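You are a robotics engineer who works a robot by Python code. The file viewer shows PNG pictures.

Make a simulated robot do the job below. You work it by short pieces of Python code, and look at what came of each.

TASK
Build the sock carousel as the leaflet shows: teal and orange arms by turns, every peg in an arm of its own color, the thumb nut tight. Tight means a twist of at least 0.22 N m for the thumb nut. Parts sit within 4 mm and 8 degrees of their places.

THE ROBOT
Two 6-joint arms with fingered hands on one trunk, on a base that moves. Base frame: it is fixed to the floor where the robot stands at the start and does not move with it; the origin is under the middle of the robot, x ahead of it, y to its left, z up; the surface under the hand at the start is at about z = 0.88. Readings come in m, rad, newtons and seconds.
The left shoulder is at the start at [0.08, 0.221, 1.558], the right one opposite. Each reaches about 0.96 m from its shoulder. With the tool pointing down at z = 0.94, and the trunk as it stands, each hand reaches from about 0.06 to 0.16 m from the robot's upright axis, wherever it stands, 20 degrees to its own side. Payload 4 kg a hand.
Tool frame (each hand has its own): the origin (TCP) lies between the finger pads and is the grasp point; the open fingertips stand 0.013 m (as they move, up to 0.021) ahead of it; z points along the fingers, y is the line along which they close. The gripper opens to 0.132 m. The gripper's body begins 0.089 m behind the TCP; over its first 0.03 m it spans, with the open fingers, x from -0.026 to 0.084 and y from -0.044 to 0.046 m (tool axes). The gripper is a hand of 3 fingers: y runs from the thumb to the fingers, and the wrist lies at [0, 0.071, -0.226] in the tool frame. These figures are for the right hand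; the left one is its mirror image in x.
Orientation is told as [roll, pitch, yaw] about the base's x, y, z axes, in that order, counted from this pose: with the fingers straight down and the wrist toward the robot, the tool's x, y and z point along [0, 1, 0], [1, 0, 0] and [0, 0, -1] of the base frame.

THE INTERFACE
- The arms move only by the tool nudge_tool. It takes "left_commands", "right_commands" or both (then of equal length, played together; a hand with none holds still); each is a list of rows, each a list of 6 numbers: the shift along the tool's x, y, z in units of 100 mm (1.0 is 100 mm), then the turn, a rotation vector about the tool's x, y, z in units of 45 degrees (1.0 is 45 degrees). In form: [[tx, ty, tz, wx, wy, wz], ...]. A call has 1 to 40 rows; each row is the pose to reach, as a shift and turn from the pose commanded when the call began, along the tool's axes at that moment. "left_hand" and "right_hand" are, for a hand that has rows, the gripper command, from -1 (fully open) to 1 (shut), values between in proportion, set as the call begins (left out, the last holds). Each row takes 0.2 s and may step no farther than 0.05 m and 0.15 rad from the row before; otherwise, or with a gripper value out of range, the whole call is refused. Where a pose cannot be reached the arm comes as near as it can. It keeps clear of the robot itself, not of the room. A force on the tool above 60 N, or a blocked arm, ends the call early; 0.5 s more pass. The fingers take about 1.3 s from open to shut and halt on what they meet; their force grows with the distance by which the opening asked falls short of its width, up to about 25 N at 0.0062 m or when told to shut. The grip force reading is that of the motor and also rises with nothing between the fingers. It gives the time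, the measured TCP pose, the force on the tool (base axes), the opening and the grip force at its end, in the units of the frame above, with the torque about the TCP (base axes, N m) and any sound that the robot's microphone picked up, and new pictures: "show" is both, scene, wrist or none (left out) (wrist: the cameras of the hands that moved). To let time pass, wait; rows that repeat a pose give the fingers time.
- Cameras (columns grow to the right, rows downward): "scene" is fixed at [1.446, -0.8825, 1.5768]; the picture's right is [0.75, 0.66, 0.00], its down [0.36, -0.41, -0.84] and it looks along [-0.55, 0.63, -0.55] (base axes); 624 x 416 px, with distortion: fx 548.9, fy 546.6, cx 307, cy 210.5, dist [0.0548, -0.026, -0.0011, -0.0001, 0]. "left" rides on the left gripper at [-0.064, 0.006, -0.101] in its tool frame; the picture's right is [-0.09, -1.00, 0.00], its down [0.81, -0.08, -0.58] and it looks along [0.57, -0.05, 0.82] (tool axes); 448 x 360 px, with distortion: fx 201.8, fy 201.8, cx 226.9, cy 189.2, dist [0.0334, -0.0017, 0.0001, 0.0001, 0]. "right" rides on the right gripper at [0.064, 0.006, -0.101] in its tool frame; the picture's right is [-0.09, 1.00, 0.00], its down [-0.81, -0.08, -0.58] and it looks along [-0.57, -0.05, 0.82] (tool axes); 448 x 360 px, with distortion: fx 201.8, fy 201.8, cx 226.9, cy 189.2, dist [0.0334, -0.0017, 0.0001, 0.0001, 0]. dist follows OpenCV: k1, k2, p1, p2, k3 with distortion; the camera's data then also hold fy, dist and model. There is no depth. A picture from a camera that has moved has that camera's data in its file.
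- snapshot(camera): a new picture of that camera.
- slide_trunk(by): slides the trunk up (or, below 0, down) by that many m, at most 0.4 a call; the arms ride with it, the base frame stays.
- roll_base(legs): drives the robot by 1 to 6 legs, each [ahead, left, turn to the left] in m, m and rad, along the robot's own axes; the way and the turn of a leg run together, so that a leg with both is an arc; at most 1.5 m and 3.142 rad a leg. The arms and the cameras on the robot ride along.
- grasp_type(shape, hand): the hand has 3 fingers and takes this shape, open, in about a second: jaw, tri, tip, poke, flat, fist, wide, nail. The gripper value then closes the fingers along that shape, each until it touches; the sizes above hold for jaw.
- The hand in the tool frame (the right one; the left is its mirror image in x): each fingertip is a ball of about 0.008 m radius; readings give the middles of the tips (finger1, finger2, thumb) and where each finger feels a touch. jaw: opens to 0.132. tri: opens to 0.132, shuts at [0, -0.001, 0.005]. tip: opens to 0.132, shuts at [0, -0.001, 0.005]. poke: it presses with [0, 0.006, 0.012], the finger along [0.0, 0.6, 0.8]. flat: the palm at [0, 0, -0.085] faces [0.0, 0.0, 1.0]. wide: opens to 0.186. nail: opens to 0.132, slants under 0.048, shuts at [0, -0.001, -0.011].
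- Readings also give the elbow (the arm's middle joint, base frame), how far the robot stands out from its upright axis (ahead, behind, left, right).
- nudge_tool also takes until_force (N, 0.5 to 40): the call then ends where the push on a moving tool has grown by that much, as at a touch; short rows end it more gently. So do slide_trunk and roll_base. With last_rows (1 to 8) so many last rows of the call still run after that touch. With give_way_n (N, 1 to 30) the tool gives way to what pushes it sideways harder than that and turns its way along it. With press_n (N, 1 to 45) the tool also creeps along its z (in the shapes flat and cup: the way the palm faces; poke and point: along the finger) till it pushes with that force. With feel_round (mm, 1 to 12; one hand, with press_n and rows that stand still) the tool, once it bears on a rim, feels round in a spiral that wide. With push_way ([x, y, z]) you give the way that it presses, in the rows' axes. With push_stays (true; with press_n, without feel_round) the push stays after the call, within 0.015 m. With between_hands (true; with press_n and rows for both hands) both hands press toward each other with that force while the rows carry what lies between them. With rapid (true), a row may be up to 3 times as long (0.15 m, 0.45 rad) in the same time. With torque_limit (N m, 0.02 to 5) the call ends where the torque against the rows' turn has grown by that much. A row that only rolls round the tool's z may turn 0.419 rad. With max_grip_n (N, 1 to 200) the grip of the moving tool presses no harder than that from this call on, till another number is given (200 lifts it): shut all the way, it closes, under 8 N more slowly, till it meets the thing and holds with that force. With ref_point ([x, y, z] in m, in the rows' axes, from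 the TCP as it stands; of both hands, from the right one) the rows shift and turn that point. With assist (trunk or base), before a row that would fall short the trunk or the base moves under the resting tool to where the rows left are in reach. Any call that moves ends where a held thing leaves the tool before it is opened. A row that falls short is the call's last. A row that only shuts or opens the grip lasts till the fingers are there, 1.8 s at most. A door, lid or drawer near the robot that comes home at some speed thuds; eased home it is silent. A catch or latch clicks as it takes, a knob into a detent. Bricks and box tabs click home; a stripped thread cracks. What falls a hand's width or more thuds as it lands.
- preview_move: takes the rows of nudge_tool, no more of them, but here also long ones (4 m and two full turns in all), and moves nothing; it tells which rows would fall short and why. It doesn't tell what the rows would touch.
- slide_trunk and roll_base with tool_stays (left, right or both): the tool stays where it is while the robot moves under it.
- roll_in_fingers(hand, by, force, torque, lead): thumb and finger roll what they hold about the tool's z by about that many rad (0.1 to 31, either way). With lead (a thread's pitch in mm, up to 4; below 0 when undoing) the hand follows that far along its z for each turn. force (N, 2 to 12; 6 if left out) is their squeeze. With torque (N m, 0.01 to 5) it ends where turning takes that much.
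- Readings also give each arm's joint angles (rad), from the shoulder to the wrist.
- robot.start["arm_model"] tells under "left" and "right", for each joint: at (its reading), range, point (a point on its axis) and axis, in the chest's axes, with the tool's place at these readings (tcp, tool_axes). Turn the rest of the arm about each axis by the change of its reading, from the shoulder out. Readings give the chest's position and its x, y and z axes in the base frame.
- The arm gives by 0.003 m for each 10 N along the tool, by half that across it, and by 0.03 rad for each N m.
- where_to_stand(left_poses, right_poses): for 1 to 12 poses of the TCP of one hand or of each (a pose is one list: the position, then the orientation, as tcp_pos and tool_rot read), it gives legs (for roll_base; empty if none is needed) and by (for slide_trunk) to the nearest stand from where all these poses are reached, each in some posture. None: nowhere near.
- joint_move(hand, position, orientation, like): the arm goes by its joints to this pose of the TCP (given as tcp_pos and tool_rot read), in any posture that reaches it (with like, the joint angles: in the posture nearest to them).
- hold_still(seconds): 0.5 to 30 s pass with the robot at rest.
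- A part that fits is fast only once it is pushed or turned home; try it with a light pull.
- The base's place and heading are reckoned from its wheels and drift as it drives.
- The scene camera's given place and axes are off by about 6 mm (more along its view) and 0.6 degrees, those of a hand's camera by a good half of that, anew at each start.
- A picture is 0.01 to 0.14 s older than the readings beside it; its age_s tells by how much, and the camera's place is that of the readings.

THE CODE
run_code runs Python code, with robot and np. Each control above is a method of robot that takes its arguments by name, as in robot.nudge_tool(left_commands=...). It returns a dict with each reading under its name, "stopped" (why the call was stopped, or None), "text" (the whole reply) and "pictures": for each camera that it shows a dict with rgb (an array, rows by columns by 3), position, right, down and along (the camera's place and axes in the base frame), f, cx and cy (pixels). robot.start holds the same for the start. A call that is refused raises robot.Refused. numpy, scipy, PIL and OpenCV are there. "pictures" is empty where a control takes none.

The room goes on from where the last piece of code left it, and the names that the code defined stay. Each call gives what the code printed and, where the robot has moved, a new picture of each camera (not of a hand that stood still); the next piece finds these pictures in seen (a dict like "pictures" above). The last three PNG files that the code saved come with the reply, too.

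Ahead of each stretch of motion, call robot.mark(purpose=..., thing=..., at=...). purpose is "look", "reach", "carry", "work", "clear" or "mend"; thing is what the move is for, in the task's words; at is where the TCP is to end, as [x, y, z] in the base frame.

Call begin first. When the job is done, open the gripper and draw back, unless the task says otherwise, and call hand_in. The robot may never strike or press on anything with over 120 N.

Request:
begin()

```text
The code runs in /workdir/runs/start0.
clock: 0.0
left_tcp_pos: [0.6, 0.2205, 0.9423]
left_tool_rot: [-0.001, 0.001, 0.0]
left_ft_force: [-0.5, 0.7, 0.1]
left_moment: [0.02, -0.02, 0.01]
left_finger_gap: 0.132
left_gripper_force: 0.0
left_shape: jaw
left_fingertips: [[-0.0122, 0.074, 0.0047], [0.0117, 0.0745, 0.0048], [0.0005, -0.0759, 0.0046]]
left_joint angles: [0.0, 0.675, 0.0, 0.651, 0.0, -2.023, 0.0]
left_elbow: [0.3466, 0.2225, 1.2895]
right_tcp_pos: [0.6006, -0.2217, 0.9438]
right_tool_rot: [0.0, 0.002, 0.0]
right_ft_force: [1.1, 1.1, -0.3]
right_moment: [0.0, 0.01, 0.0]
right_finger_gap: 0.1317
right_gripper_force: 0.1
right_shape: jaw
right_fingertips: [[0.0121, 0.0732, 0.0047], [-0.0121, 0.0742, 0.0044], [-0.0011, -0.0746, 0.0043]]
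right_joint angles: [0.0, 0.675, 0.0, 0.651, 0.0, -2.023, 0.0]
right_elbow: [0.3433, -0.2223, 1.2913]
trunk travel left (down, up): [-0.811, 0.029]
robot x, y, heading: [0.0003, 0.0024, -0.002]
stands out: [0.726, 0.29, 0.293, 0.293]
chest position: [0.005, -0.0002, 1.559]
chest axes: [[1.0, 0.0, -0.0036], [0.0, 1.0, 0.0], [0.0036, 0.0, 1.0]]
at 0 s; pictures: scene, right, left
```

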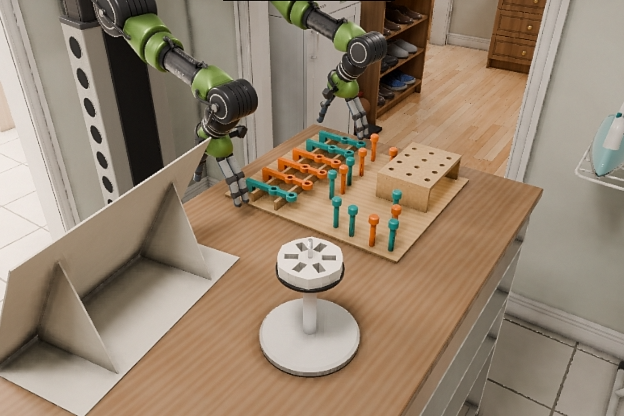

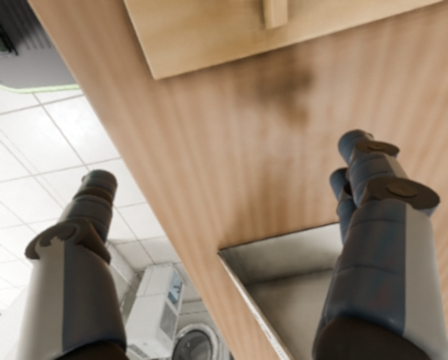

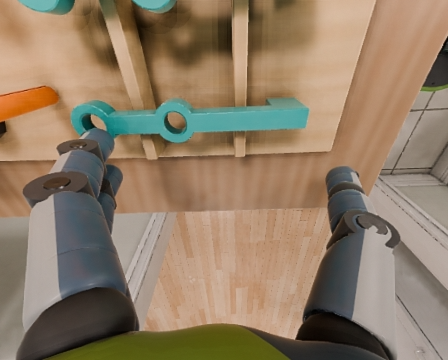

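```python
import cv2, os, json
from PIL import Image
print(robot.start.keys())
print({k:v for k,v in robot.start.items() if k not in('pictures','text')})
for k,p in robot.start['pictures'].items():
    print(k,{a:b for a,b in p.items() if a!='rgb'})
def save(name,rgb,s=2,box=None):
    if box: rgb=rgb[box[1]:box[3],box[0]:box[2]]
    im=cv2.resize(rgb,None,fx=s,fy=s,interpolation=cv2.INTER_CUBIC)
    Image.fromarray(im).save(name)
S0=robot.start['pictures']
save('a.png',S0['scene']['rgb'],5,(220,110,480,280))
save('b.png',S0['scene']['rgb'],6,(240,220,380,390))
save('c.png',S0['scene']['rgb'],2)
print(os.listdir('.'))
```

```text
dict_keys(['stopped', 'text', 'clock', 'left_tcp_pos', 'left_tool_rot', 'left_ft_force', 'left_moment', 'left_finger_gap', 'left_gripper_force', 'left_shape', 'left_fingertips', 'left_joint angles', 'left_elbow', 'right_tcp_pos', 'right_tool_rot', 'right_ft_force', 'right_moment', 'right_finger_gap', 'right_gripper_force', 'right_shape', 'right_fingertips', 'right_joint angles', 'right_elbow', 'trunk travel left (down, up)', 'robot x, y, heading', 'stands out', 'chest position', 'chest axes', 'pictures', 'arm_model'])
{'stopped': None, 'clock': 0.0, 'left_tcp_pos': [0.6, 0.2205, 0.9423], 'left_tool_rot': [-0.001, 0.001, 0.0], 'left_ft_force': [-0.5, 0.7, 0.1], 'left_moment': [0.02, -0.02, 0.01], 'left_finger_gap': 0.132, 'left_gripper_force': 0.0, 'left_shape': 'jaw', 'left_fingertips': [[-0.0122, 0.074, 0.0047], [0.0117, 0.0745, 0.0048], [0.0005, -0.0759, 0.0046]], 'left_joint angles': [0.0, 0.675, 0.0, 0.651, 0.0, -2.023, 0.0], 'left_elbow': [0.3466, 0.2225, 1.2895], 'right_tcp_pos': [0.6006, -0.2217, 0.9438], 'right_tool_rot': [0.0, 0.002, 0.0], 'right_ft_force': [1.1, 1.1, -0.3], 'right_moment': [0.0, 0.01, 0.0], 'right_finger_gap': 0.1317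, 'right_gripper_force': 0.1, 'right_shape': 'jaw', 'right_fingertips': [[0.0121, 0.0732, 0.0047], [-0.0121, 0.0742, 0.0044], [-0.0011, -0.0746, 0.0043]], 'right_joint angles': [0.0, 0.675, 0.0, 0.651, 0.0, -2.023, 0.0], 'right_elbow': [0.3433, -0.2223, 1.2913], 'trunk travel left (down, up)': [-0.811, 0.029], 'robot x, y, heading': [0.0003, 0.0024, -0.002], 'stands out': [0.726, 0.29, 0.293, 0.293], 'chest position': [0.005, -0.0002, 1.559], 'chest axes': [[1.0, 0.0, -0.0036], [0.0, 1.0, 0.0], [0.0036, 0.0, 1.0]], 'arm_model': {'left': {'at': [0.0, 0.67632, 0.0, 0.65153, 0.0, -2.02353, 0.0], 'range': [[-1.8675, 1.8675], [-1.15192, 2.16421], [0.0, 0.0], [0.03491, 2.56563], [-2.86234, 2.86234], [-2.00713, 2.00713], [-3.00197, 3.00197]], 'point': [[0.074, 0.2208, 0.104], [0.0744, 0.2208, 0.0004], [0.1451, 0.2208, -0.0871], [0.3397, 0.2208, -0.2673], [0.437, 0.2208, -0.3302], [0.6629, 0.2208, -0.3853], [0.6183, 0.2208, -0.4392]], 'axis': [[-0.0036, 0.0, 1.0], [0.0, -1.0, 0.0], [0.0, 0.0, 0.0], [0.0, -1.0, 0.0], [-0.9715, 0.0, 0.237], [0.0, -1.0, 0.0], [0.6382, 0.0, 0.7699]], 'slides': [False, False, False, False, False, False, False], 'tcp': [0.5936, 0.2208, -0.6113], 'tool_axes': [[0.0, 1.0, 0.0], [1.0, 0.0, 0.006], [0.006, 0.0, -1.0]]}, 'right': {'at': [0.00017, 0.67632, 0.0, 0.65171, 0.0, -2.02371, 0.0], 'range': [[-1.8675, 1.8675], [-1.15192, 2.16421], [0.0, 0.0], [0.03491, 2.56563], [-2.86234, 2.86234], [-2.00713, 2.00713], [-3.00197, 3.00197]], 'point': [[0.074, -0.2208, 0.104], [0.0744, -0.2208, 0.0004], [0.1451, -0.2208, -0.0871], [0.3397, -0.2209, -0.2674], [0.437, -0.2209, -0.3302], [0.6629, -0.2209, -0.3853], [0.6182, -0.2209, -0.4392]], 'axis': [[0.0036, 0.0, -1.0], [-0.0001, -1.0, 0.0], [0.0, 0.0, 0.0], [-0.0001, -1.0, 0.0], [0.9715, -0.0001, -0.2371], [-0.0001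, -1.0, 0.0], [-0.6382, 0.0001, -0.7699]], 'slides': [False, False, False, False, False, False, False], 'tcp': [0.5936, -0.2209, -0.6113], 'tool_axes': [[0.0001, 1.0, 0.0], [1.0, -0.0001, 0.006], [0.006, 0.0, -1.0]]}}}
scene {'position': array([ 1.446 , -0.8825,  1.5768]), 'right': array([0.7498, 0.6617, 0.    ]), 'down': array([ 0.3634, -0.4118, -0.8357]), 'along': array([-0.5529,  0.6266, -0.5492]), 'f': 548.9, 'cx': 307.0, 'cy': 210.5, 'fy': 546.6, 'dist': array([ 0.0548, -0.026 , -0.0011, -0.0001,  0.    ]), 'model': 'radial', 'age_s': 0.104}
right {'position': array([ 0.6047, -0.1565,  1.0435]), 'right': array([ 9.956e-01, -9.440e-02, -7.000e-04]), 'down': array([-0.0768, -0.8143,  0.5754]), 'along': array([-0.0549, -0.5727, -0.8179]), 'f': 201.8, 'cx': 226.9, 'cy': 189.2, 'fy': 201.8, 'dist': array([ 0.0334, -0.0017,  0.0001,  0.0001,  0.    ]), 'model': 'radial', 'age_s': 0.042}
left {'position': array([0.6076, 0.1552, 1.0436]), 'right': array([-0.9956, -0.0937,  0.0014]), 'down': array([-0.0759,  0.8148,  0.5747]), 'along': array([-0.0549,  0.572 , -0.8184]), 'f': 201.8, 'cx': 226.9, 'cy': 189.2, 'fy': 201.8, 'dist': array([ 0.0334, -0.0017,  0.0001,  0.0001,  0.    ]), 'model': 'radial', 'age_s': 0.031}
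['now.json', '.link', '.new', 'a.png', '.mark', 'c.png', '.shown', 'printed.txt', 'pics', 'b.png']
at 0 s; pictures: a.png, b.png, c.png
```

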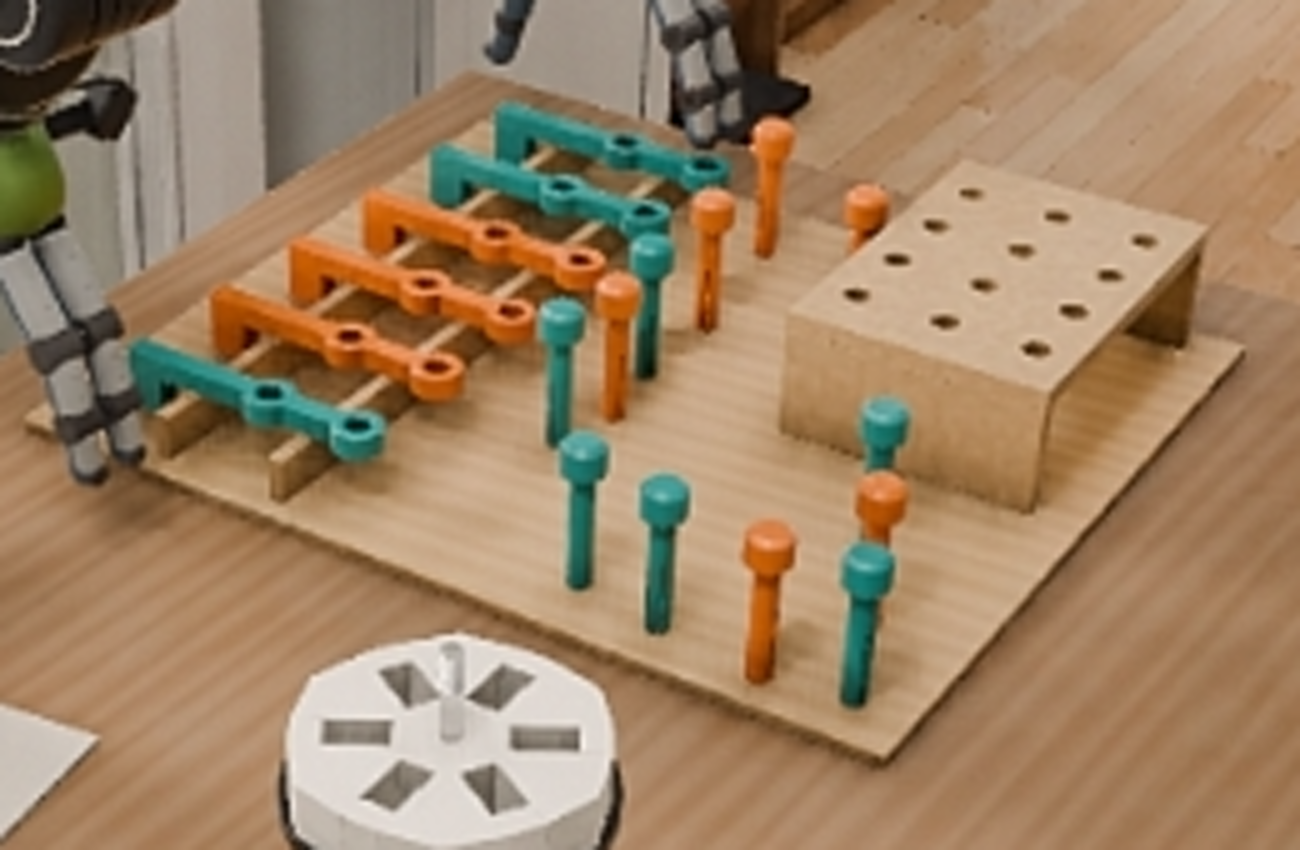

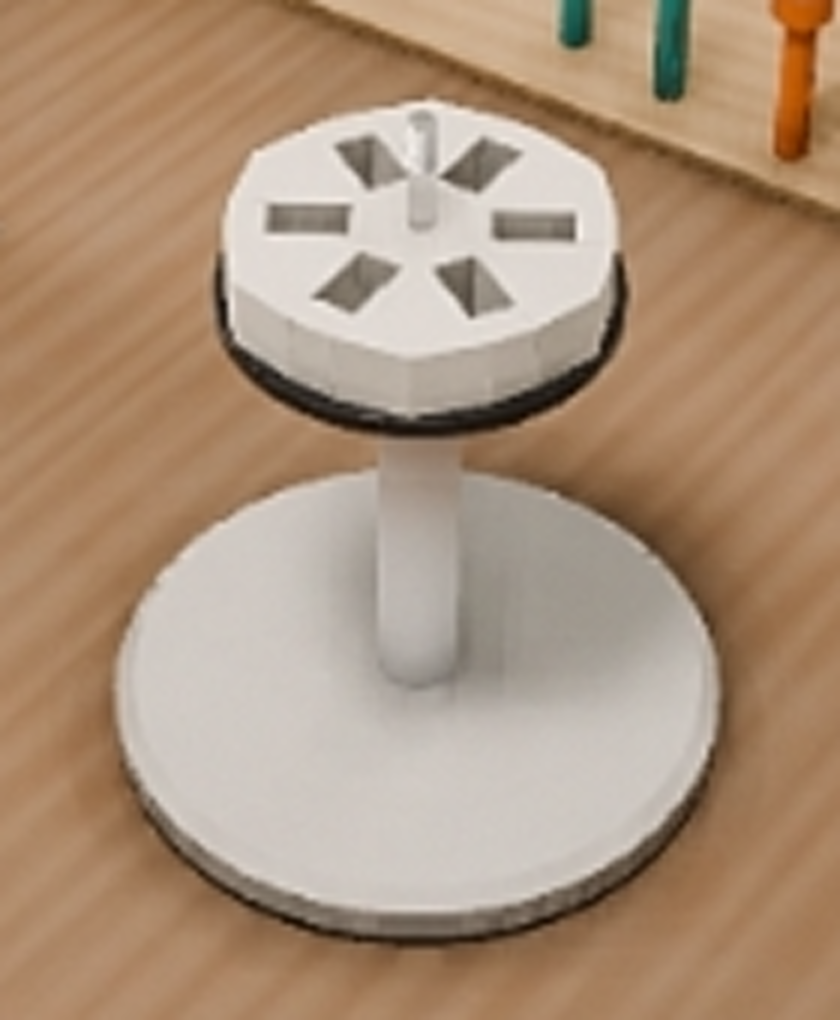

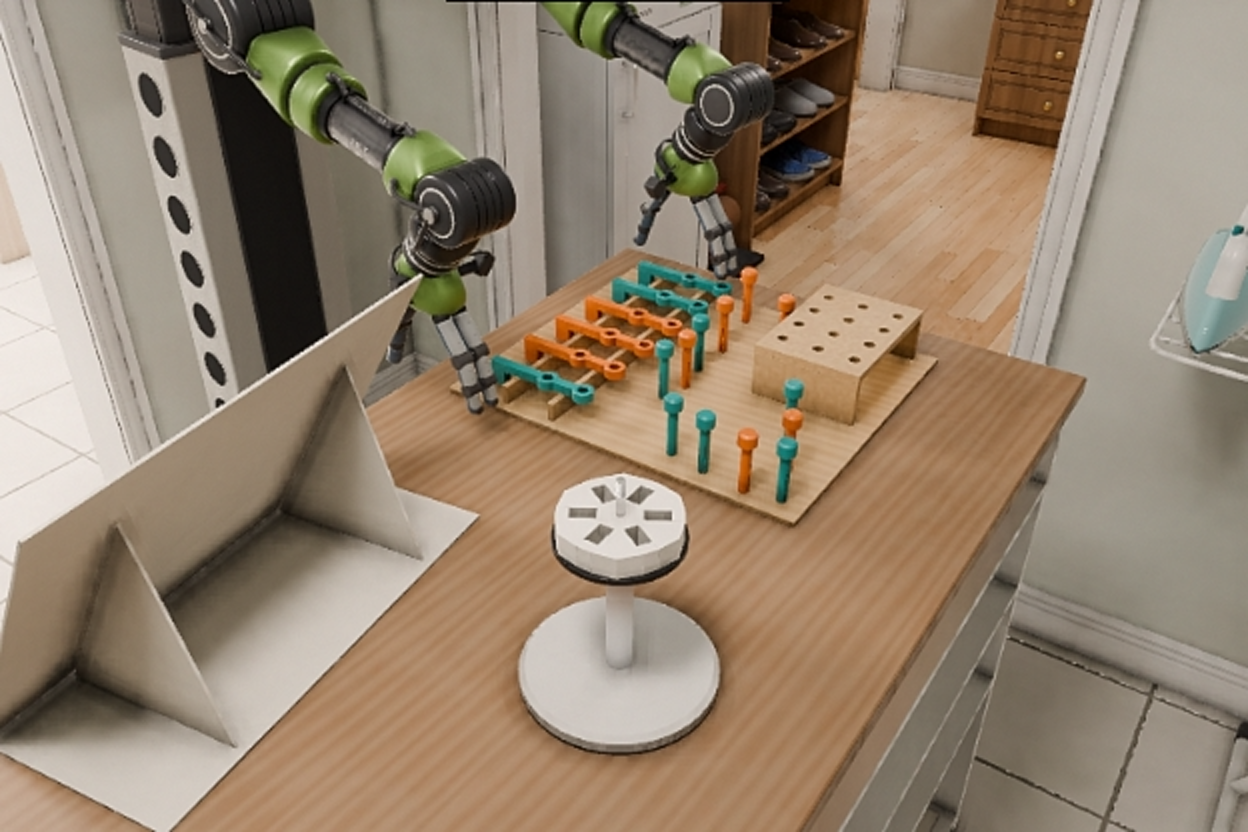

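```python
from scipy.spatial.transform import Rotation as Rot
np.set_printoptions(precision=4,suppress=True,linewidth=160)
def KK(p): return np.array([[p['f'],0,p['cx']],[0,p.get('fy',p['f']),p['cy']],[0,0,1.]])
def RR(p):
    M=np.array([p['right'],p['down'],p['along']],float)
    U,_,Vt=np.linalg.svd(M); return U@Vt
def ray(p,uv):
    n=cv2.undistortPoints(np.array([[uv]],float),KK(p),np.array(p['dist'],float))[0,0]
    d=RR(p).T@np.array([n[0],n[1],1.]); return np.array(p['position'],float),d/np.linalg.norm(d)
def onz(p,uv,z):
    o,d=ray(p,uv); return o+d*(z-o[2])/d[2]
def proj(p,X):
    X=np.atleast_2d(np.array(X,float)); c=(X-np.array(p['position']))@RR(p).T
    return cv2.projectPoints(c,np.zeros(3),np.zeros(3),KK(p),np.array(p['dist'],float))[0][:,0]
def tri(obs):
    A=np.zeros((3,3));b=np.zeros(3)
    for p,uv in obs:
        o,d=ray(p,uv);M=np.eye(3)-np.outer(d,d);A+=M;b+=M@o
    X=np.linalg.solve(A,b)
    return X,[np.round(proj(p,X)[0]-uv,1) for p,uv in obs]
sc=S0['scene']
for n,uv in dict(tray_c1=(397,261.5),tray_c2=(469,180),tray_c3=(225,195),tab_c=(543,189.5),tab_c2=(316,124),easel1=(239.5,257.5),easel2=(0,375),easel3=(82,416),base_c=(309.5,337),base_l=(259.5,337),base_r=(360,337)).items():
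    print(n,onz(sc,uv,0.88))
print('left cam table corner etc')
print('R tray corner',onz(S0['right'],(155,79),0.885),'easel corner',onz(S0['right'],(219,250),0.88))
print(tri([(sc,(225,195)),(S0['right'],(155,79))]))
for z in (1.0,1.05,1.1,1.15): print(z,onz(sc,(210,138),z),onz(sc,(10,270),z), onz(sc,(310.3,257),z))
save('a.png',S0['left']['rgb'],3); save('b.png',S0['right']['rgb'],3)
save('c.png',sc['rgb'],8,(340,125,480,230))
```

```text
tray_c1 [ 1.0056 -0.1085  0.88  ]
tray_c2 [0.9571 0.2867 0.88  ]
tray_c3 [ 0.551  -0.1672  0.88  ]
tab_c [1.1131 0.3616 0.88  ]
tab_c2 [0.4472 0.2907 0.88  ]
easel1 [ 0.7573 -0.3103  0.88  ]
easel2 [ 0.6961 -0.7595  0.88  ]
easel3 [ 0.8613 -0.7154  0.88  ]
base_c [ 1.0089 -0.3807  0.88  ]
base_l [ 0.9449 -0.4371  0.88  ]
base_r [ 1.0734 -0.3236  0.88  ]
left cam table corner etc
R tray corner [ 0.5536 -0.1707  0.885 ] easel corner [ 0.5751 -0.3627  0.88  ]
(array([ 0.5536, -0.1703,  0.8828]), [array([-0.4, -0.1]), array([ 0.7, -1. ])])
1.0 [ 0.4822 -0.1404  1.    ] [ 0.6213 -0.6757  1.    ] [ 0.9648 -0.3287  1.    ]
1.05 [ 0.5658 -0.2047  1.05  ] [ 0.6928 -0.6937  1.05  ] [ 1.0065 -0.3767  1.05  ]
1.1 [ 0.6493 -0.2691  1.1   ] [ 0.7643 -0.7116  1.1   ] [ 1.0482 -0.4247  1.1   ]
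1.15 [ 0.7329 -0.3334  1.15  ] [ 0.8358 -0.7295  1.15  ] [ 1.0899 -0.4727  1.15  ]
at 0 s; pictures: a.png, b.png, c.png
```

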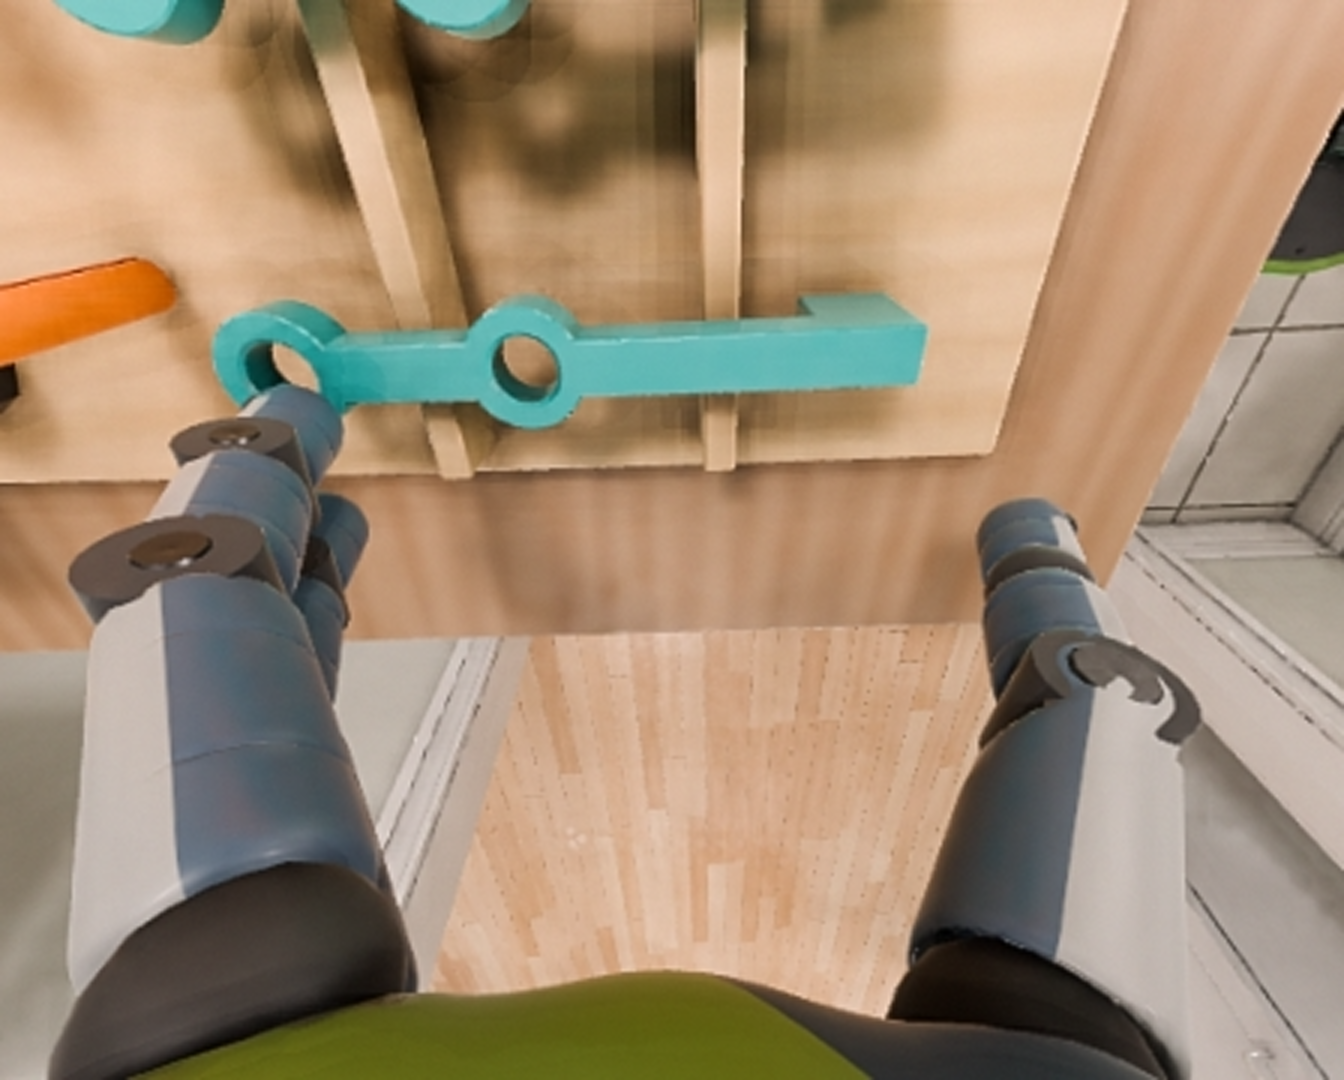

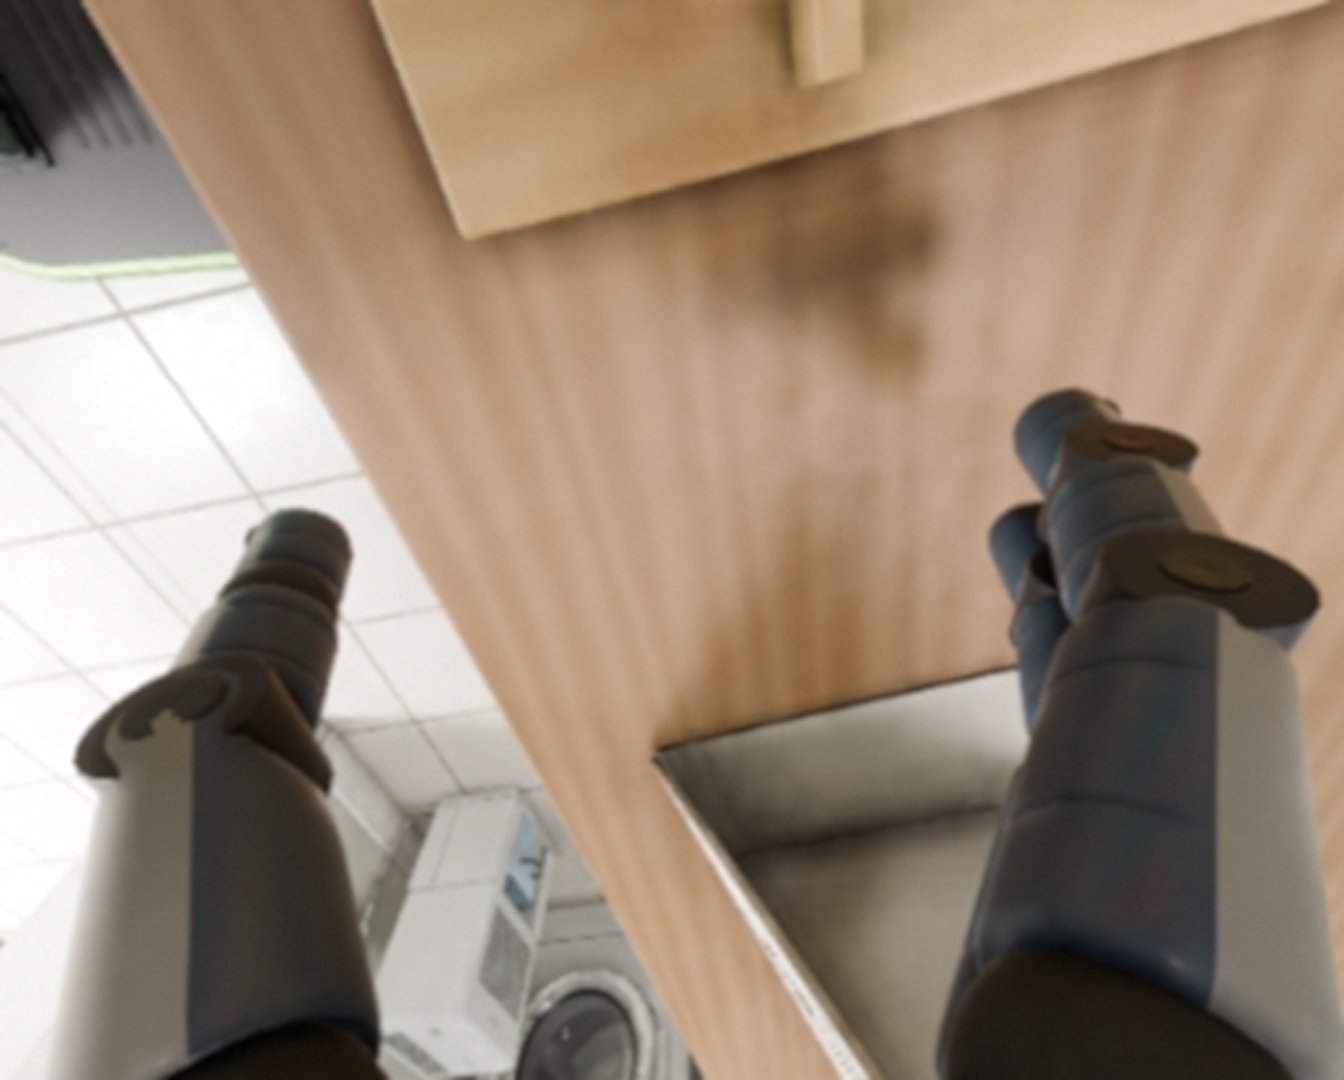

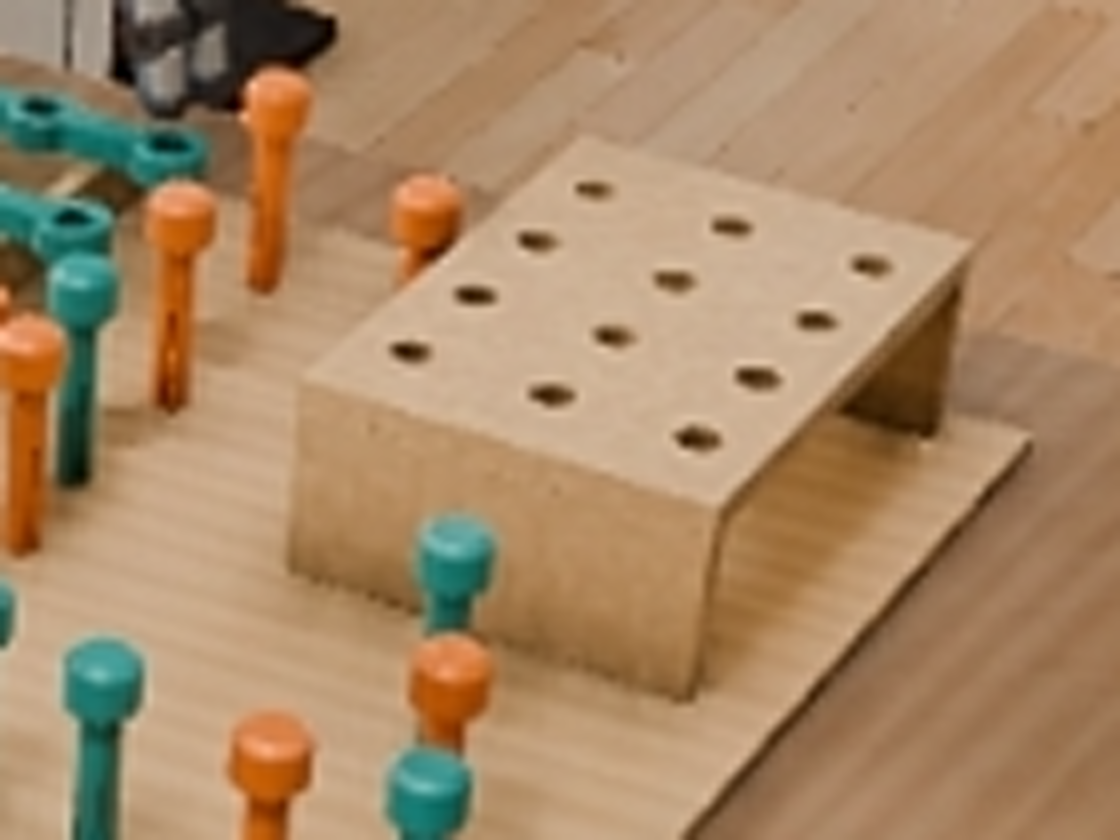

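```python
from scipy.optimize import least_squares
AM=robot.start['arm_model']
R0=np.array([[0,1,0],[1,0,0],[0,0,-1.]]).T
def rpy2R(rpy): return Rot.from_euler('xyz',rpy).as_matrix()@R0
def R2rpy(R): return Rot.from_matrix(R@R0.T).as_euler('xyz')
def rv(v): return cv2.Rodrigues(np.array(v,float))[0]
IDX=[0,1,3,4,5,6]
def fk(h,q,full=False):
    m=AM[h];R=np.eye(3);t=np.zeros(3);pts=[];axs=[]
    for i in range(7):
        p=np.array(m['point'][i]);a=np.array(m['axis'][i])
        pts.append(R@p+t);axs.append(R@a)
        if i==2: continue
        Ri=rv(a/np.linalg.norm(a)*(q[i]-m['at'][i]))
        t=t+R@(p-Ri@p);R=R@Ri
    P=R@np.array(m['tcp'])+t;T=R@np.array(m['tool_axes']).T
    return (P,T,np.array(pts),np.array(axs)) if full else (P,T)
def chest(st): return np.array(st['chest position']),np.array(st['chest axes']).T
def ik(h,P,R,q0,ch,it=60):
    cp,cR=ch;Pc=cR.T@(np.array(P)-cp);Rc=cR.T@R
    rg=np.array(AM[h]['range']);q=np.array(q0,float).copy()
    for k in range(it):
        p,T,pts,axs=fk(h,q,True)
        e=np.r_[Pc-p,0.3*Rot.from_matrix(Rc@T.T).as_rotvec()]
        if np.linalg.norm(e)<1e-5:break
        J=np.array([np.r_[np.cross(axs[i],p-pts[i]),0.3*axs[i]] for i in IDX]).T
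        dq=J.T@np.linalg.solve(J@J.T+1e-4*np.eye(6),e)
        m=np.abs(dq).max()
        if m>0.3:dq*=0.3/m
        q[IDX]+=dq;q=np.clip(q,rg[:,0],rg[:,1])
    return q,np.linalg.norm(e)
ST=robot.start
for h in('left','right'):
    P,T=fk(h,ST[h+'_joint angles']);cp,cR=chest(ST);print(cp+cR@P,R2rpy(cR@T))
# camera in tool frame
CAM={}
for h in('left','right'):
    p=S0[h];R=rpy2R(ST[h+'_tool_rot']);CAM[h]=(R.T@(p['position']-np.array(ST[h+'_tcp_pos'])),R.T@RR(p).T);print(CAM[h])
print('dark thing',onz(S0['left'],(2,128),0.89),'scene px',proj(sc,onz(S0['left'],(2,128),0.89)))
for z in(0.05,0.15,0.25,0.35):print('base',z,onz(S0['right'],(40,92),z),onz(S0['right'],(80,88),z),onz(S0['left'],(425,90),z),onz(S0['left'],(447,88),z))
print('table edge',[onz(S0['right'],uv,0.88) for uv in[(28,0),(118,132),(220,345)]],[onz(S0['left'],uv,0.88) for uv in[(447,32),(380,175),(300,208),(20,217)]])
print('far edge',[onz(sc,uv,0.88) for uv in[(543,189.5),(470,305),(402,415)]])
```

```text
[0.5955 0.2206 0.9447] [ 0.     -0.0011  0.    ]
[ 0.5955 -0.221   0.9447] [-0.     -0.0011  0.0001]
(array([-0.0654,  0.0075, -0.1012]), array([[-0.0937,  0.8143,  0.5729],
       [-0.9956, -0.0765, -0.0541],
       [-0.0003, -0.5754,  0.8179]]))
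(array([ 0.0652,  0.0039, -0.0997]), array([[-0.0944, -0.8143, -0.5727],
       [ 0.9955, -0.078 , -0.0533],
       [-0.0013, -0.5752,  0.818 ]]))
dark thing [0.7687 0.2228 0.89  ] scene px [[392.0824 162.1998]]
base 0.05 [-0.2302 -0.2553  0.05  ] [-0.0507 -0.2529  0.05  ] [-0.2699  0.243   0.05  ] [-0.3562  0.2292  0.05  ]
base 0.15 [-0.1462 -0.2453  0.15  ] [ 0.0152 -0.2432  0.15  ] [-0.1816  0.2342  0.15  ] [-0.2592  0.2218  0.15  ]
base 0.25 [-0.0621 -0.2354  0.25  ] [ 0.0812 -0.2335  0.25  ] [-0.0933  0.2253  0.25  ] [-0.1622  0.2143  0.25  ]
base 0.35 [ 0.0219 -0.2254  0.35  ] [ 0.1472 -0.2238  0.35  ] [-0.005   0.2165  0.35  ] [-0.0652  0.2069  0.35  ]
table edge [array([ 0.4916, -0.1267,  0.88  ]), array([ 0.5104, -0.2057,  0.88  ]), array([ 0.542 , -0.6645,  0.88  ])] [array([0.4717, 0.1381, 0.88  ]), array([0.4565, 0.2403, 0.88  ]), array([0.5175, 0.2865, 0.88  ]), array([0.8111, 0.3256, 0.88  ])]
far edge [array([1.1131, 0.3616, 0.88  ]), array([ 1.1755, -0.1272,  0.88  ]), array([ 1.2116, -0.4065,  0.88  ])]
at 0 s; pictures: none, as the robot has not moved
```

```python
def campic(h,P,R):
    t,C=CAM[h];Cw=R@C
    d=dict(S0[h]);d.update(position=P+R@t,right=Cw[:,0],down=Cw[:,1],along=Cw[:,2]);return d
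a=np.array([0.5751,-0.3627,0.88]);b=np.array([0.718,-0.322,1.14]);w=np.array([0.26,-0.966,0])*0.42
LC=np.array([a,b,b+w,a+w]);lc=LC.mean(0);ln=np.cross(b-a,w);ln/=np.linalg.norm(ln)
if ln[0]>0:ln=-ln
print(lc,ln,proj(sc,LC))
q0=np.array(ST['right_joint angles']);ch=chest(ST)
up=(b-a)/np.linalg.norm(b-a);wr=w/0.42
out=[]
for roll in (0,180):
  for el in(-15,0,15,25):
    for az in(-15,0,15):
      dirc=rv(up*np.radians(az))@rv(wr*np.radians(-el))@ln
      cpos=lc+0.25*dirc
      z=-dirc;x=wr-z*(wr@z);x/=np.linalg.norm(x);x=x if roll==0 else -x;y=np.cross(z,x)
      Cw=np.c_[x,y,z]@rv([-0.22,0,0])
      R=Cw@CAM['right'][1].T;P=cpos-R@CAM['right'][0]
      best=None
      for s in (q0,q0+[0,0,0,0.5,1,1,1],q0+[0,0,0,0.5,-1,1,-1],q0+[0.5,-.8,0,0.9,0,2.5,1.5],q0+[0.5,-.8,0,0.9,0,2.5,-1.5]):
        q,e=ik('right',P,R,s,ch)
        if e<1e-3 and (best is None or np.abs(q-q0).sum()<np.abs(best-q0).sum()):best=q
      if best is not None: print(roll,el,az,P,R2rpy(R),best,round(np.abs(best-q0).sum(),2),proj(campic('right',P,R),LC).round().ravel())
```

```text
[ 0.7011 -0.5452  1.01  ] [-0.8384 -0.2257  0.4961] [[163.9081 234.3248]
 [210.0464 138.5639]
 [ 10.6739 272.6844]
 [ -9.2622 374.5112]]
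0 0 -15 [ 0.574  -0.546   1.0545] [ 1.4592 -0.2221 -1.5248] [ 0.9692  0.3455  0.      0.9656  1.321  -1.6244 -0.3818] 3.71 [ 39. 286. -56. -72. 387.  21. 354. 239.]
0 15 -15 [ 0.5899 -0.5429  1.086 ] [ 1.1837 -0.2654 -1.4506] [ 0.9043  0.3273  0.      1.2683  1.1065 -1.6787  0.0107] 3.33 [  59.  260. -128. -131.  426.    3.  336.  226.]
0 15 0 [ 0.5955 -0.5759  1.0878] [ 1.1811 -0.087  -1.2708] [ 0.9575  0.6386  0.      0.7442  1.1292 -1.8709 -0.1392] 2.51 [ 90. 240. -35. -43. 487. -43. 365. 240.]
0 25 -15 [ 0.6049 -0.541   1.1042] [ 0.9975 -0.2735 -1.3907] [ 0.8438  0.3849  0.      1.3411  0.9747 -1.7574  0.2176] 3.28 [  70.  242. -189. -164.  460.   -6.  328.  217.]
0 25 0 [ 0.6102 -0.5719  1.1058] [ 1.006  -0.0792 -1.2562] [ 0.9035  0.6422  0.      0.8939  1.0477 -1.9083  0.0985] 2.44 [ 99. 228. -77. -60. 528. -60. 356. 228.]
180 -15 -15 [ 0.5772 -0.542   1.0627] [-0.9334  0.1379  1.6437] [ 0.6699  0.038   0.      1.644  -0.21   -0.494  -1.8931] 5.93 [ 577. -130.  396.  260.  119.  226.   26.    3.]
180 -15 0 [ 0.5819 -0.5751  1.0652] [-0.9185  0.076   1.89  ] [ 0.8269  0.1934  0.      1.4824  0.5016 -0.6115 -2.638 ] 6.69 [487. -43. 365. 240.  90. 240. -35. -43.]
180 -15 15 [ 0.5937 -0.6064  1.0635] [-0.9365  0.0149  2.1339] [ 0.918   0.4206  0.      1.1556 -2.2488  0.7955  0.0636] 6.81 [ 426.    3.  336.  226.   59.  260. -128. -131.]
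180 0 -15 [ 0.595  -0.536   1.0924] [-0.6637  0.188   1.6791] [ 0.5568  0.1478  0.      1.7091 -0.4046 -0.8453 -1.9418] 5.67 [506. -72. 417. 286. 102. 239.  65.  21.]
180 0 0 [ 0.5998 -0.5703  1.0951] [-0.6566  0.0588  1.9078] [ 0.719   0.2919  0.      1.5604  0.0946 -0.8896 -2.4185] 5.66 [438. -13. 384. 258.  71. 257.  14. -13.]
180 0 15 [ 0.6122 -0.6026  1.0934] [-0.6789 -0.0691  2.1354] [ 0.8185  0.5085  0.      1.2411  0.4482 -0.9825 -2.7775] 5.84 [387.  21. 354. 239.  39. 286. -56. -72.]
180 15 -15 [ 0.6199 -0.5305  1.1164] [-0.3888  0.216   1.7419] [ 0.4518  0.3189  0.      1.6283 -0.5426 -1.1168 -2.0653] 5.3 [456. -18. 447. 309.  76. 249.  93.  41.]
180 15 0 [ 0.6245 -0.5636  1.1193] [-0.3952  0.0377  1.9205] [ 0.5999  0.4469  0.      1.4914 -0.1659 -1.1343 -2.375 ] 5.1 [403.  18. 412. 272.  44. 272.  49.  18.]
180 15 15 [ 0.6368 -0.5948  1.1175] [-0.4161 -0.14    2.1004] [ 0.6982  0.65    0.      1.1719  0.1206 -1.1618 -2.6304] 4.86 [359.  41. 380. 249.  10. 309.  -4. -18.]
180 25 -15 [ 0.6396 -0.5273  1.1285] [-0.2049  0.2158  1.7916] [ 0.3927  0.4534  0.      1.4944 -0.6264 -1.2435 -2.1465] 5.01 [430.  14. 474. 321.  53. 253. 106.  55.]
180 25 0 [ 0.644  -0.5584  1.1313] [-0.2212  0.0221  1.9257] [ 0.5232  0.5714  0.      1.3615 -0.3124 -1.2503 -2.377 ] 4.8 [385.  37. 436. 280.  21. 280.  67.  37.]
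180 25 15 [ 0.6557 -0.5876  1.1295] [-0.2372 -0.1721  2.0624] [ 0.6149  0.7697  0.      1.0326 -0.0695 -1.2396 -2.5697] 4.51 [347.  55. 403. 253. -17. 321.  22.  14.]
at 0 s; pictures: none, as the robot has not moved
```

```python
from scipy.interpolate import PchipInterpolator, CubicSpline
from scipy.spatial.transform import Slerp, RotationSpline
def pose(h,st=None):
    st=st or ST; return np.array(st[h+'_tcp_pos'],float),rpy2R(st[h+'_tool_rot'])
def dense(wps,n=400,blend=0.04):
    # polyline through waypoints (P,R), corners rounded
    Ps=np.array([w[0] for w in wps],float);Rs=Rot.from_matrix(np.array([w[1] for w in wps]))
    d=[max(np.linalg.norm(Ps[i+1]-Ps[i]),(Rs[i+1]*Rs[i].inv()).magnitude()/3.,1e-5) for i in range(len(wps)-1)]
    s=np.r_[0,np.cumsum(d)];u=np.linspace(0,s[-1],n)
    P=np.array([np.interp(u,s,Ps[:,k]) for k in range(3)]).T
    Q=Slerp(s,Rs)(np.clip(u,0,s[-1])).as_quat()
    for i in range(1,n):
        if Q[i]@Q[i-1]<0:Q[i]=-Q[i]
    if len(wps)>2 and blend>0:
        k=int(min(blend,0.9*min(d[0],d[-1]))/s[-1]*n)
        if k>=1:
            def sm(A):
                Ap=np.r_[2*A[0]-A[k:0:-1],A,2*A[-1]-A[-2:-k-2:-1]]
                ker=np.ones(2*k+1)/(2*k+1)
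                return np.array([np.convolve(Ap[:,j],ker,'valid') for j in range(A.shape[1])]).T
            P=sm(P);Q=sm(Q)
    return P,Rot.from_quat(Q)
def plen(P,Q,v,w):
    ds=np.maximum(np.linalg.norm(np.diff(P,axis=0),axis=1)/v,(Q[1:]*Q[:-1].inv()).magnitude()/w)
    return np.r_[0,np.cumsum(ds+1e-9)]
def sample(P,Q,v,w,N=None):
    s=plen(P,Q,v,w)
    if N is None: N=nrows(s[-1])
    sp=prof(N);u=np.cumsum(sp)/sp.sum()*s[-1];u=np.clip(u,0,s[-1])
    return [(np.array([np.interp(x,s,P[:,k]) for k in range(3)]),r) for x,r in zip(u,Slerp(s,Q)(u).as_matrix())]
def prof(N):
    i=np.arange(N);return np.minimum(1,np.minimum((i+1)/2.5,(N-i)/3.))
def nrows(L):
    N=1
    while prof(N).sum()<L:N+=1
    return N
def torows(P0,Rr,path):
    return [list(np.r_[Rr.T@(p-P0)/0.1,Rot.from_matrix(Rr.T@r).as_rotvec()/(np.pi/4)]) for p,r in path]
def plan(h,wps,v=0.04,w=0.125,blend=0.04,N=None,start=None):
    s=start or pose(h)
    P,Q=dense([s]+list(wps),blend=blend)
    return sample(P,Q,v,w,N)
def ikpath(h,path,q0=None,ch=None,verbose=True):
    q=np.array(q0 if q0 is not None else ST[h+'_joint angles']);ch=ch or chest(ST);Q=[];E=[]
    for p,r in path:
        q,e=ik(h,p,r,q,ch);Q.append(q);E.append(e)
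    Q=np.array(Q);E=np.array(E)
    if verbose:print(h,'rows',len(path),'max err %.4f'%E.max(),'max dq',np.abs(np.diff(Q,axis=0)).max().round(2) if len(Q)>1 else 0,'end',Q[-1].round(2),'min',Q.min(0).round(2),'max',Q.max(0).round(2))
    return Q,E
def show(r,hs=('left','right')):
    print('t',r['clock'],'stopped',r['stopped'])
    for h in hs:
        if h+'_tcp_pos' in r: print(h,r[h+'_tcp_pos'],r[h+'_tool_rot'],'F',r[h+'_ft_force'],'M',r[h+'_moment'],'gap',r[h+'_finger_gap'],'gf',r[h+'_gripper_force'],'q',r[h+'_joint angles'])
    for k in r:
        if any(s in k for s in('sound','touch','heard','note')):print(k,r[k])
def upd(r):
    global ST
    ST={**ST,**{k:v for k,v in r.items()}};return r
def run(paths,grip=None,quiet=False,**kw):
    a={}
    for h,p in paths.items():
        a[h+'_commands']=torows(*pose(h),p)
    for h,g in (grip or {}).items():a[h+'_hand']=g
    r=upd(robot.nudge_tool(**a,**kw))
    if not quiet:show(r,list(paths))
    return r
def handpts(h,P,R):
    s=1 if h=='right' else -1
    L=np.array([[x*s,y,z] for x in(-.028,.028) for y in(-.084,.082) for z in(0.013,-0.09)]+[[.09*s,y,z] for y in(-.03,.04) for z in(-.085,-.13)]+[[0,.071,-.226]])
    return P+L@R.T
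dirc=rv(wr*np.radians(-15))@ln;cpos=lc+0.29*dirc
z=-dirc;x=wr-z*(wr@z);x/=np.linalg.norm(x);y=np.cross(z,x);Cw=np.c_[x,y,z]@rv([-0.25,0,0])
RL=Cw@CAM['right'][1].T;PL=cpos-RL@CAM['right'][0];print(PL,R2rpy(RL),proj(campic('right',PL,RL),LC).round())
P0,Rr0=pose('right')
Rm=Slerp([0,1],Rot.from_matrix([Rr0,RL]))([0.3,0.7]).as_matrix()
pth=plan('right',[(np.array([0.53,-0.25,1.05]),Rm[0]),(np.array([0.51,-0.42,1.11]),Rm[1]),(PL,RL)],blend=0.06)
Q,E=ikpath('right',pth)
print(E.round(3))
print([round(((handpts('right',*p)-lc)@ln).min(),3) for p in pth]);print([round(handpts('right',*p)[:,1].min(),3) for p in pth])
print(robot.preview_move(right_commands=torows(P0,Rr0,pth))['text'])
```

```text
[ 0.5652 -0.584   1.114 ] [ 1.151  -0.0859 -1.2682] [[106. 223.]
 [ 10. -19.]
 [442. -19.]
 [349. 223.]]
right rows 16 max err 0.1399 max dq 0.27 end [ 1.    0.57  0.    0.96  1.14 -1.98 -0.01] min [ 0.02  0.22  0.    0.78  0.03 -2.01 -0.01] max [ 1.    0.62  0.    1.73  1.14 -1.98  0.21]
[0.027 0.07  0.106 0.129 0.139 0.14  0.134 0.127 0.12  0.108 0.09  0.066 0.041 0.015 0.    0.   ]
[np.float64(-0.091), np.float64(-0.066), np.float64(-0.034), np.float64(-0.003), np.float64(0.025), np.float64(0.05), np.float64(0.071), np.float64(0.092), np.float64(0.114), np.float64(0.132), np.float64(0.146), np.float64(0.153), np.float64(0.157), np.float64(0.159), np.float64(0.159), np.float64(0.158)]
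[np.float64(-0.257), np.float64(-0.272), np.float64(-0.291), np.float64(-0.31), np.float64(-0.337), np.float64(-0.375), np.float64(-0.417), np.float64(-0.458), np.float64(-0.497), np.float64(-0.535), np.float64(-0.573), np.float64(-0.609), np.float64(-0.643), np.float64(-0.675), np.float64(-0.696), np.float64(-0.705)]
right hand would fall short: row 1, 2, 3, 4, 5, 6, 7, 8, 9, 10, 11, 12, 13, 14, 15, 16 (row 1: joint 5 at its end (1 is at the shoulder); short by 0.013 m and 0.052 rad; another posture of the arm reaches the last pose; with assist the robot looks for a place from which the rows are in reach)
right fingertips at the last pose, as now bent (base frame): [[0.593, -0.65, 1.129], [0.585, -0.655, 1.107], [0.544, -0.511, 1.106]]
at 0 s; pictures: scene
```

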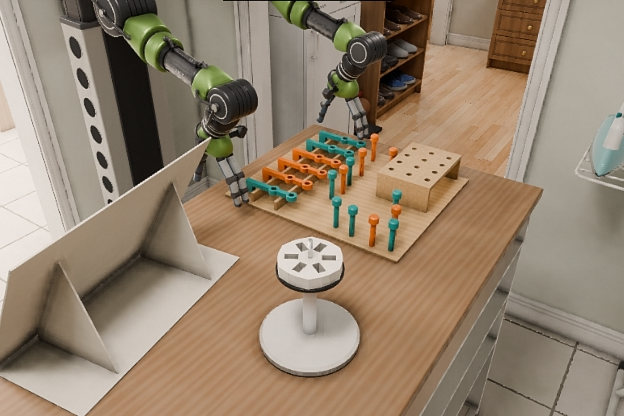

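```python
def fkw(h,q,ch=None):
    cp,cR=ch or chest(ST);P,T=fk(h,q);return cp+cR@P,cR@T
def jdense(h,qs,n=300,ch=None,start=None,end=None):
    qs=np.array(qs,float);d=np.r_[0,np.cumsum(np.linalg.norm(np.diff(qs,axis=0),axis=1)+1e-6)]
    f=CubicSpline(d,qs,bc_type='natural') if len(qs)>2 else (lambda u:np.array([np.interp(u,d,qs[:,k]) for k in range(7)]).T)
    rg=np.array(AM[h]['range']);Qj=np.clip(f(np.linspace(0,d[-1],n)),rg[:,0],rg[:,1])
    PR=[fkw(h,q,ch) for q in Qj];P=np.array([a for a,b in PR]);Q=Rot.from_matrix(np.array([b for a,b in PR]))
    t=np.linspace(0,1,n)[:,None]
    if start is not None:
        P=P+(1-t)*(start[0]-P[0]);Q=Rot.from_rotvec((1-t)*(Rot.from_matrix(start[1])*Q[0].inv()).as_rotvec())*Q
    if end is not None:
        P=P+t*(end[0]-P[-1]);Q=Rot.from_rotvec(t*(Rot.from_matrix(end[1])*Q[-1].inv()).as_rotvec())*Q
    return P,Q,Qj
dirc=rv(wr*np.radians(-10))@ln;cpos=lc+0.29*dirc
z=-dirc;x=wr-z*(wr@z);x/=np.linalg.norm(x);y=np.cross(z,x);Cw=np.c_[x,y,z]@rv([-0.2,0,0])
RL=Cw@CAM['right'][1].T;PL=cpos-RL@CAM['right'][0]
qL,e=ik('right',PL,RL,Q[-1],ch);print(PL,R2rpy(RL),qL,e,proj(campic('right',PL,RL),LC).round())
def leafdist(X):
    d=X-LC[0];u=np.clip(d@up,0,0.297);v=np.clip(d@wr,0,0.42)
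    return np.linalg.norm(d-u[:,None]*up-v[:,None]*wr,axis=1).min()
def cost(x):
    qm=np.zeros(7);qm[IDX]=x
    P,Qr,Qj=jdense('right',[q0,qm,qL],n=25)
    Rs=Qr.as_matrix();hp=[handpts('right',p,r) for p,r in zip(P,Rs)]
    c=[max(0,0.06-leafdist(h_))*60 for h_ in hp]+[max(0,0.925-h_[:,2].min())*60 for h_ in hp]
    return np.r_[c,np.diff(Qj,axis=0).ravel()*1.5,np.diff(P,axis=0).ravel()*6,np.maximum(0,-1.97-Qj[3:,5])*10]
s=least_squares(cost,((q0+qL)/2+[0,-0.4,0,0.5,0,0.1,0])[IDX]);qm=np.zeros(7);qm[IDX]=s.x;print(qm,s.cost)
P,Qr,Qj=jdense('right',[q0,qm,qL],start=pose('right'),end=(PL,RL));pth=sample(P,Qr,0.04,0.125)
for p in pth:print(p[0],R2rpy(p[1]),round(leafdist(handpts('right',*p)),3))
print(robot.preview_move(right_commands=torows(*pose('right'),pth))['text'])
```

```text
[ 0.5614 -0.585   1.1051] [ 1.2887 -0.0905 -1.2804] [ 1.03    0.5823  0.      0.8261  1.2022 -1.9499 -0.1838] 2.2325614245167967e-06 [[101. 239.]
 [ 32.   8.]
 [420.   8.]
 [354. 239.]]
[ 0.4077  0.3049  0.      1.5815  0.7521 -1.8816 -0.4618] 0.6424230146672969
[ 0.6054 -0.2188  0.9466] [ 0.0392 -0.0273  0.0001] 0.088
[ 0.6151 -0.2134  0.9536] [ 0.1139 -0.0906 -0.0003] 0.085
[ 0.6277 -0.2081  0.9649] [ 0.1982 -0.1798 -0.0036] 0.081
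[ 0.6387 -0.2038  0.9798] [ 0.2796 -0.2724 -0.0104] 0.075
[ 0.6476 -0.201   0.9982] [ 0.3594 -0.3678 -0.022 ] 0.068
[ 0.6541 -0.1999  1.0198] [ 0.4391 -0.4651 -0.04  ] 0.061
[ 0.658  -0.201   1.0442] [ 0.5216 -0.5634 -0.0672] 0.058
[ 0.6593 -0.2051  1.0712] [ 0.6111 -0.6611 -0.1086] 0.061
[ 0.6579 -0.2139  1.1   ] [ 0.7153 -0.7546 -0.174 ] 0.076
[ 0.6543 -0.2313  1.1292] [ 0.8473 -0.8332 -0.2828] 0.07
[ 0.6504 -0.2627  1.1511] [ 1.0011 -0.8624 -0.4445] 0.06
[ 0.6484 -0.301   1.158 ] [ 1.1158 -0.8266 -0.5975] 0.06
[ 0.6461 -0.3401  1.1565] [ 1.1877 -0.759  -0.7208] 0.059
[ 0.642  -0.3787  1.1511] [ 1.2324 -0.677  -0.8229] 0.061
[ 0.6355 -0.4166  1.1437] [ 1.2601 -0.5866 -0.912 ] 0.071
[ 0.6262 -0.4538  1.1355] [ 1.2767 -0.4907 -0.9933] 0.083
[ 0.6141 -0.4895  1.127 ] [ 1.2857 -0.392  -1.0692] 0.098
[ 0.5991 -0.5233  1.119 ] [ 1.2897 -0.292  -1.1413] 0.114
[ 0.5815 -0.5552  1.1115] [ 1.2903 -0.1914 -1.2113] 0.132
[ 0.5684 -0.5753  1.1071] [ 1.2894 -0.1241 -1.2574] 0.145
[ 0.5614 -0.585   1.1051] [ 1.2887 -0.0905 -1.2804] 0.152
every row is in reach
right fingertips at the last pose, as now bent (base frame): [[0.588, -0.652, 1.122], [0.582, -0.655, 1.099], [0.541, -0.512, 1.097]]
at 0 s; pictures: scene
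```

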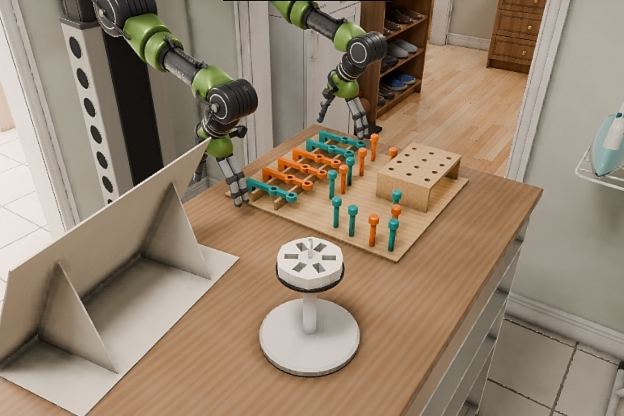

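```python
robot.mark(purpose='look',thing='leaflet',at=list(PL))
r=run({'right':pth},show='both')
LP=r['pictures']['right']
save('a.png',LP['rgb'],4,(0,0,448,270))
```

```text
t 5.3 stopped None
right [0.5592, -0.5844, 1.1033] [1.292, -0.088, -1.283] F [0.4, -0.3, 0.0] M [0.0, 0.0, 0.03] gap 0.1317 gf 0.1 q [1.038, 0.555, 0.0, 0.878, 1.213, -1.963, -0.164]
at 5 s; pictures: scene, right, a.png
```

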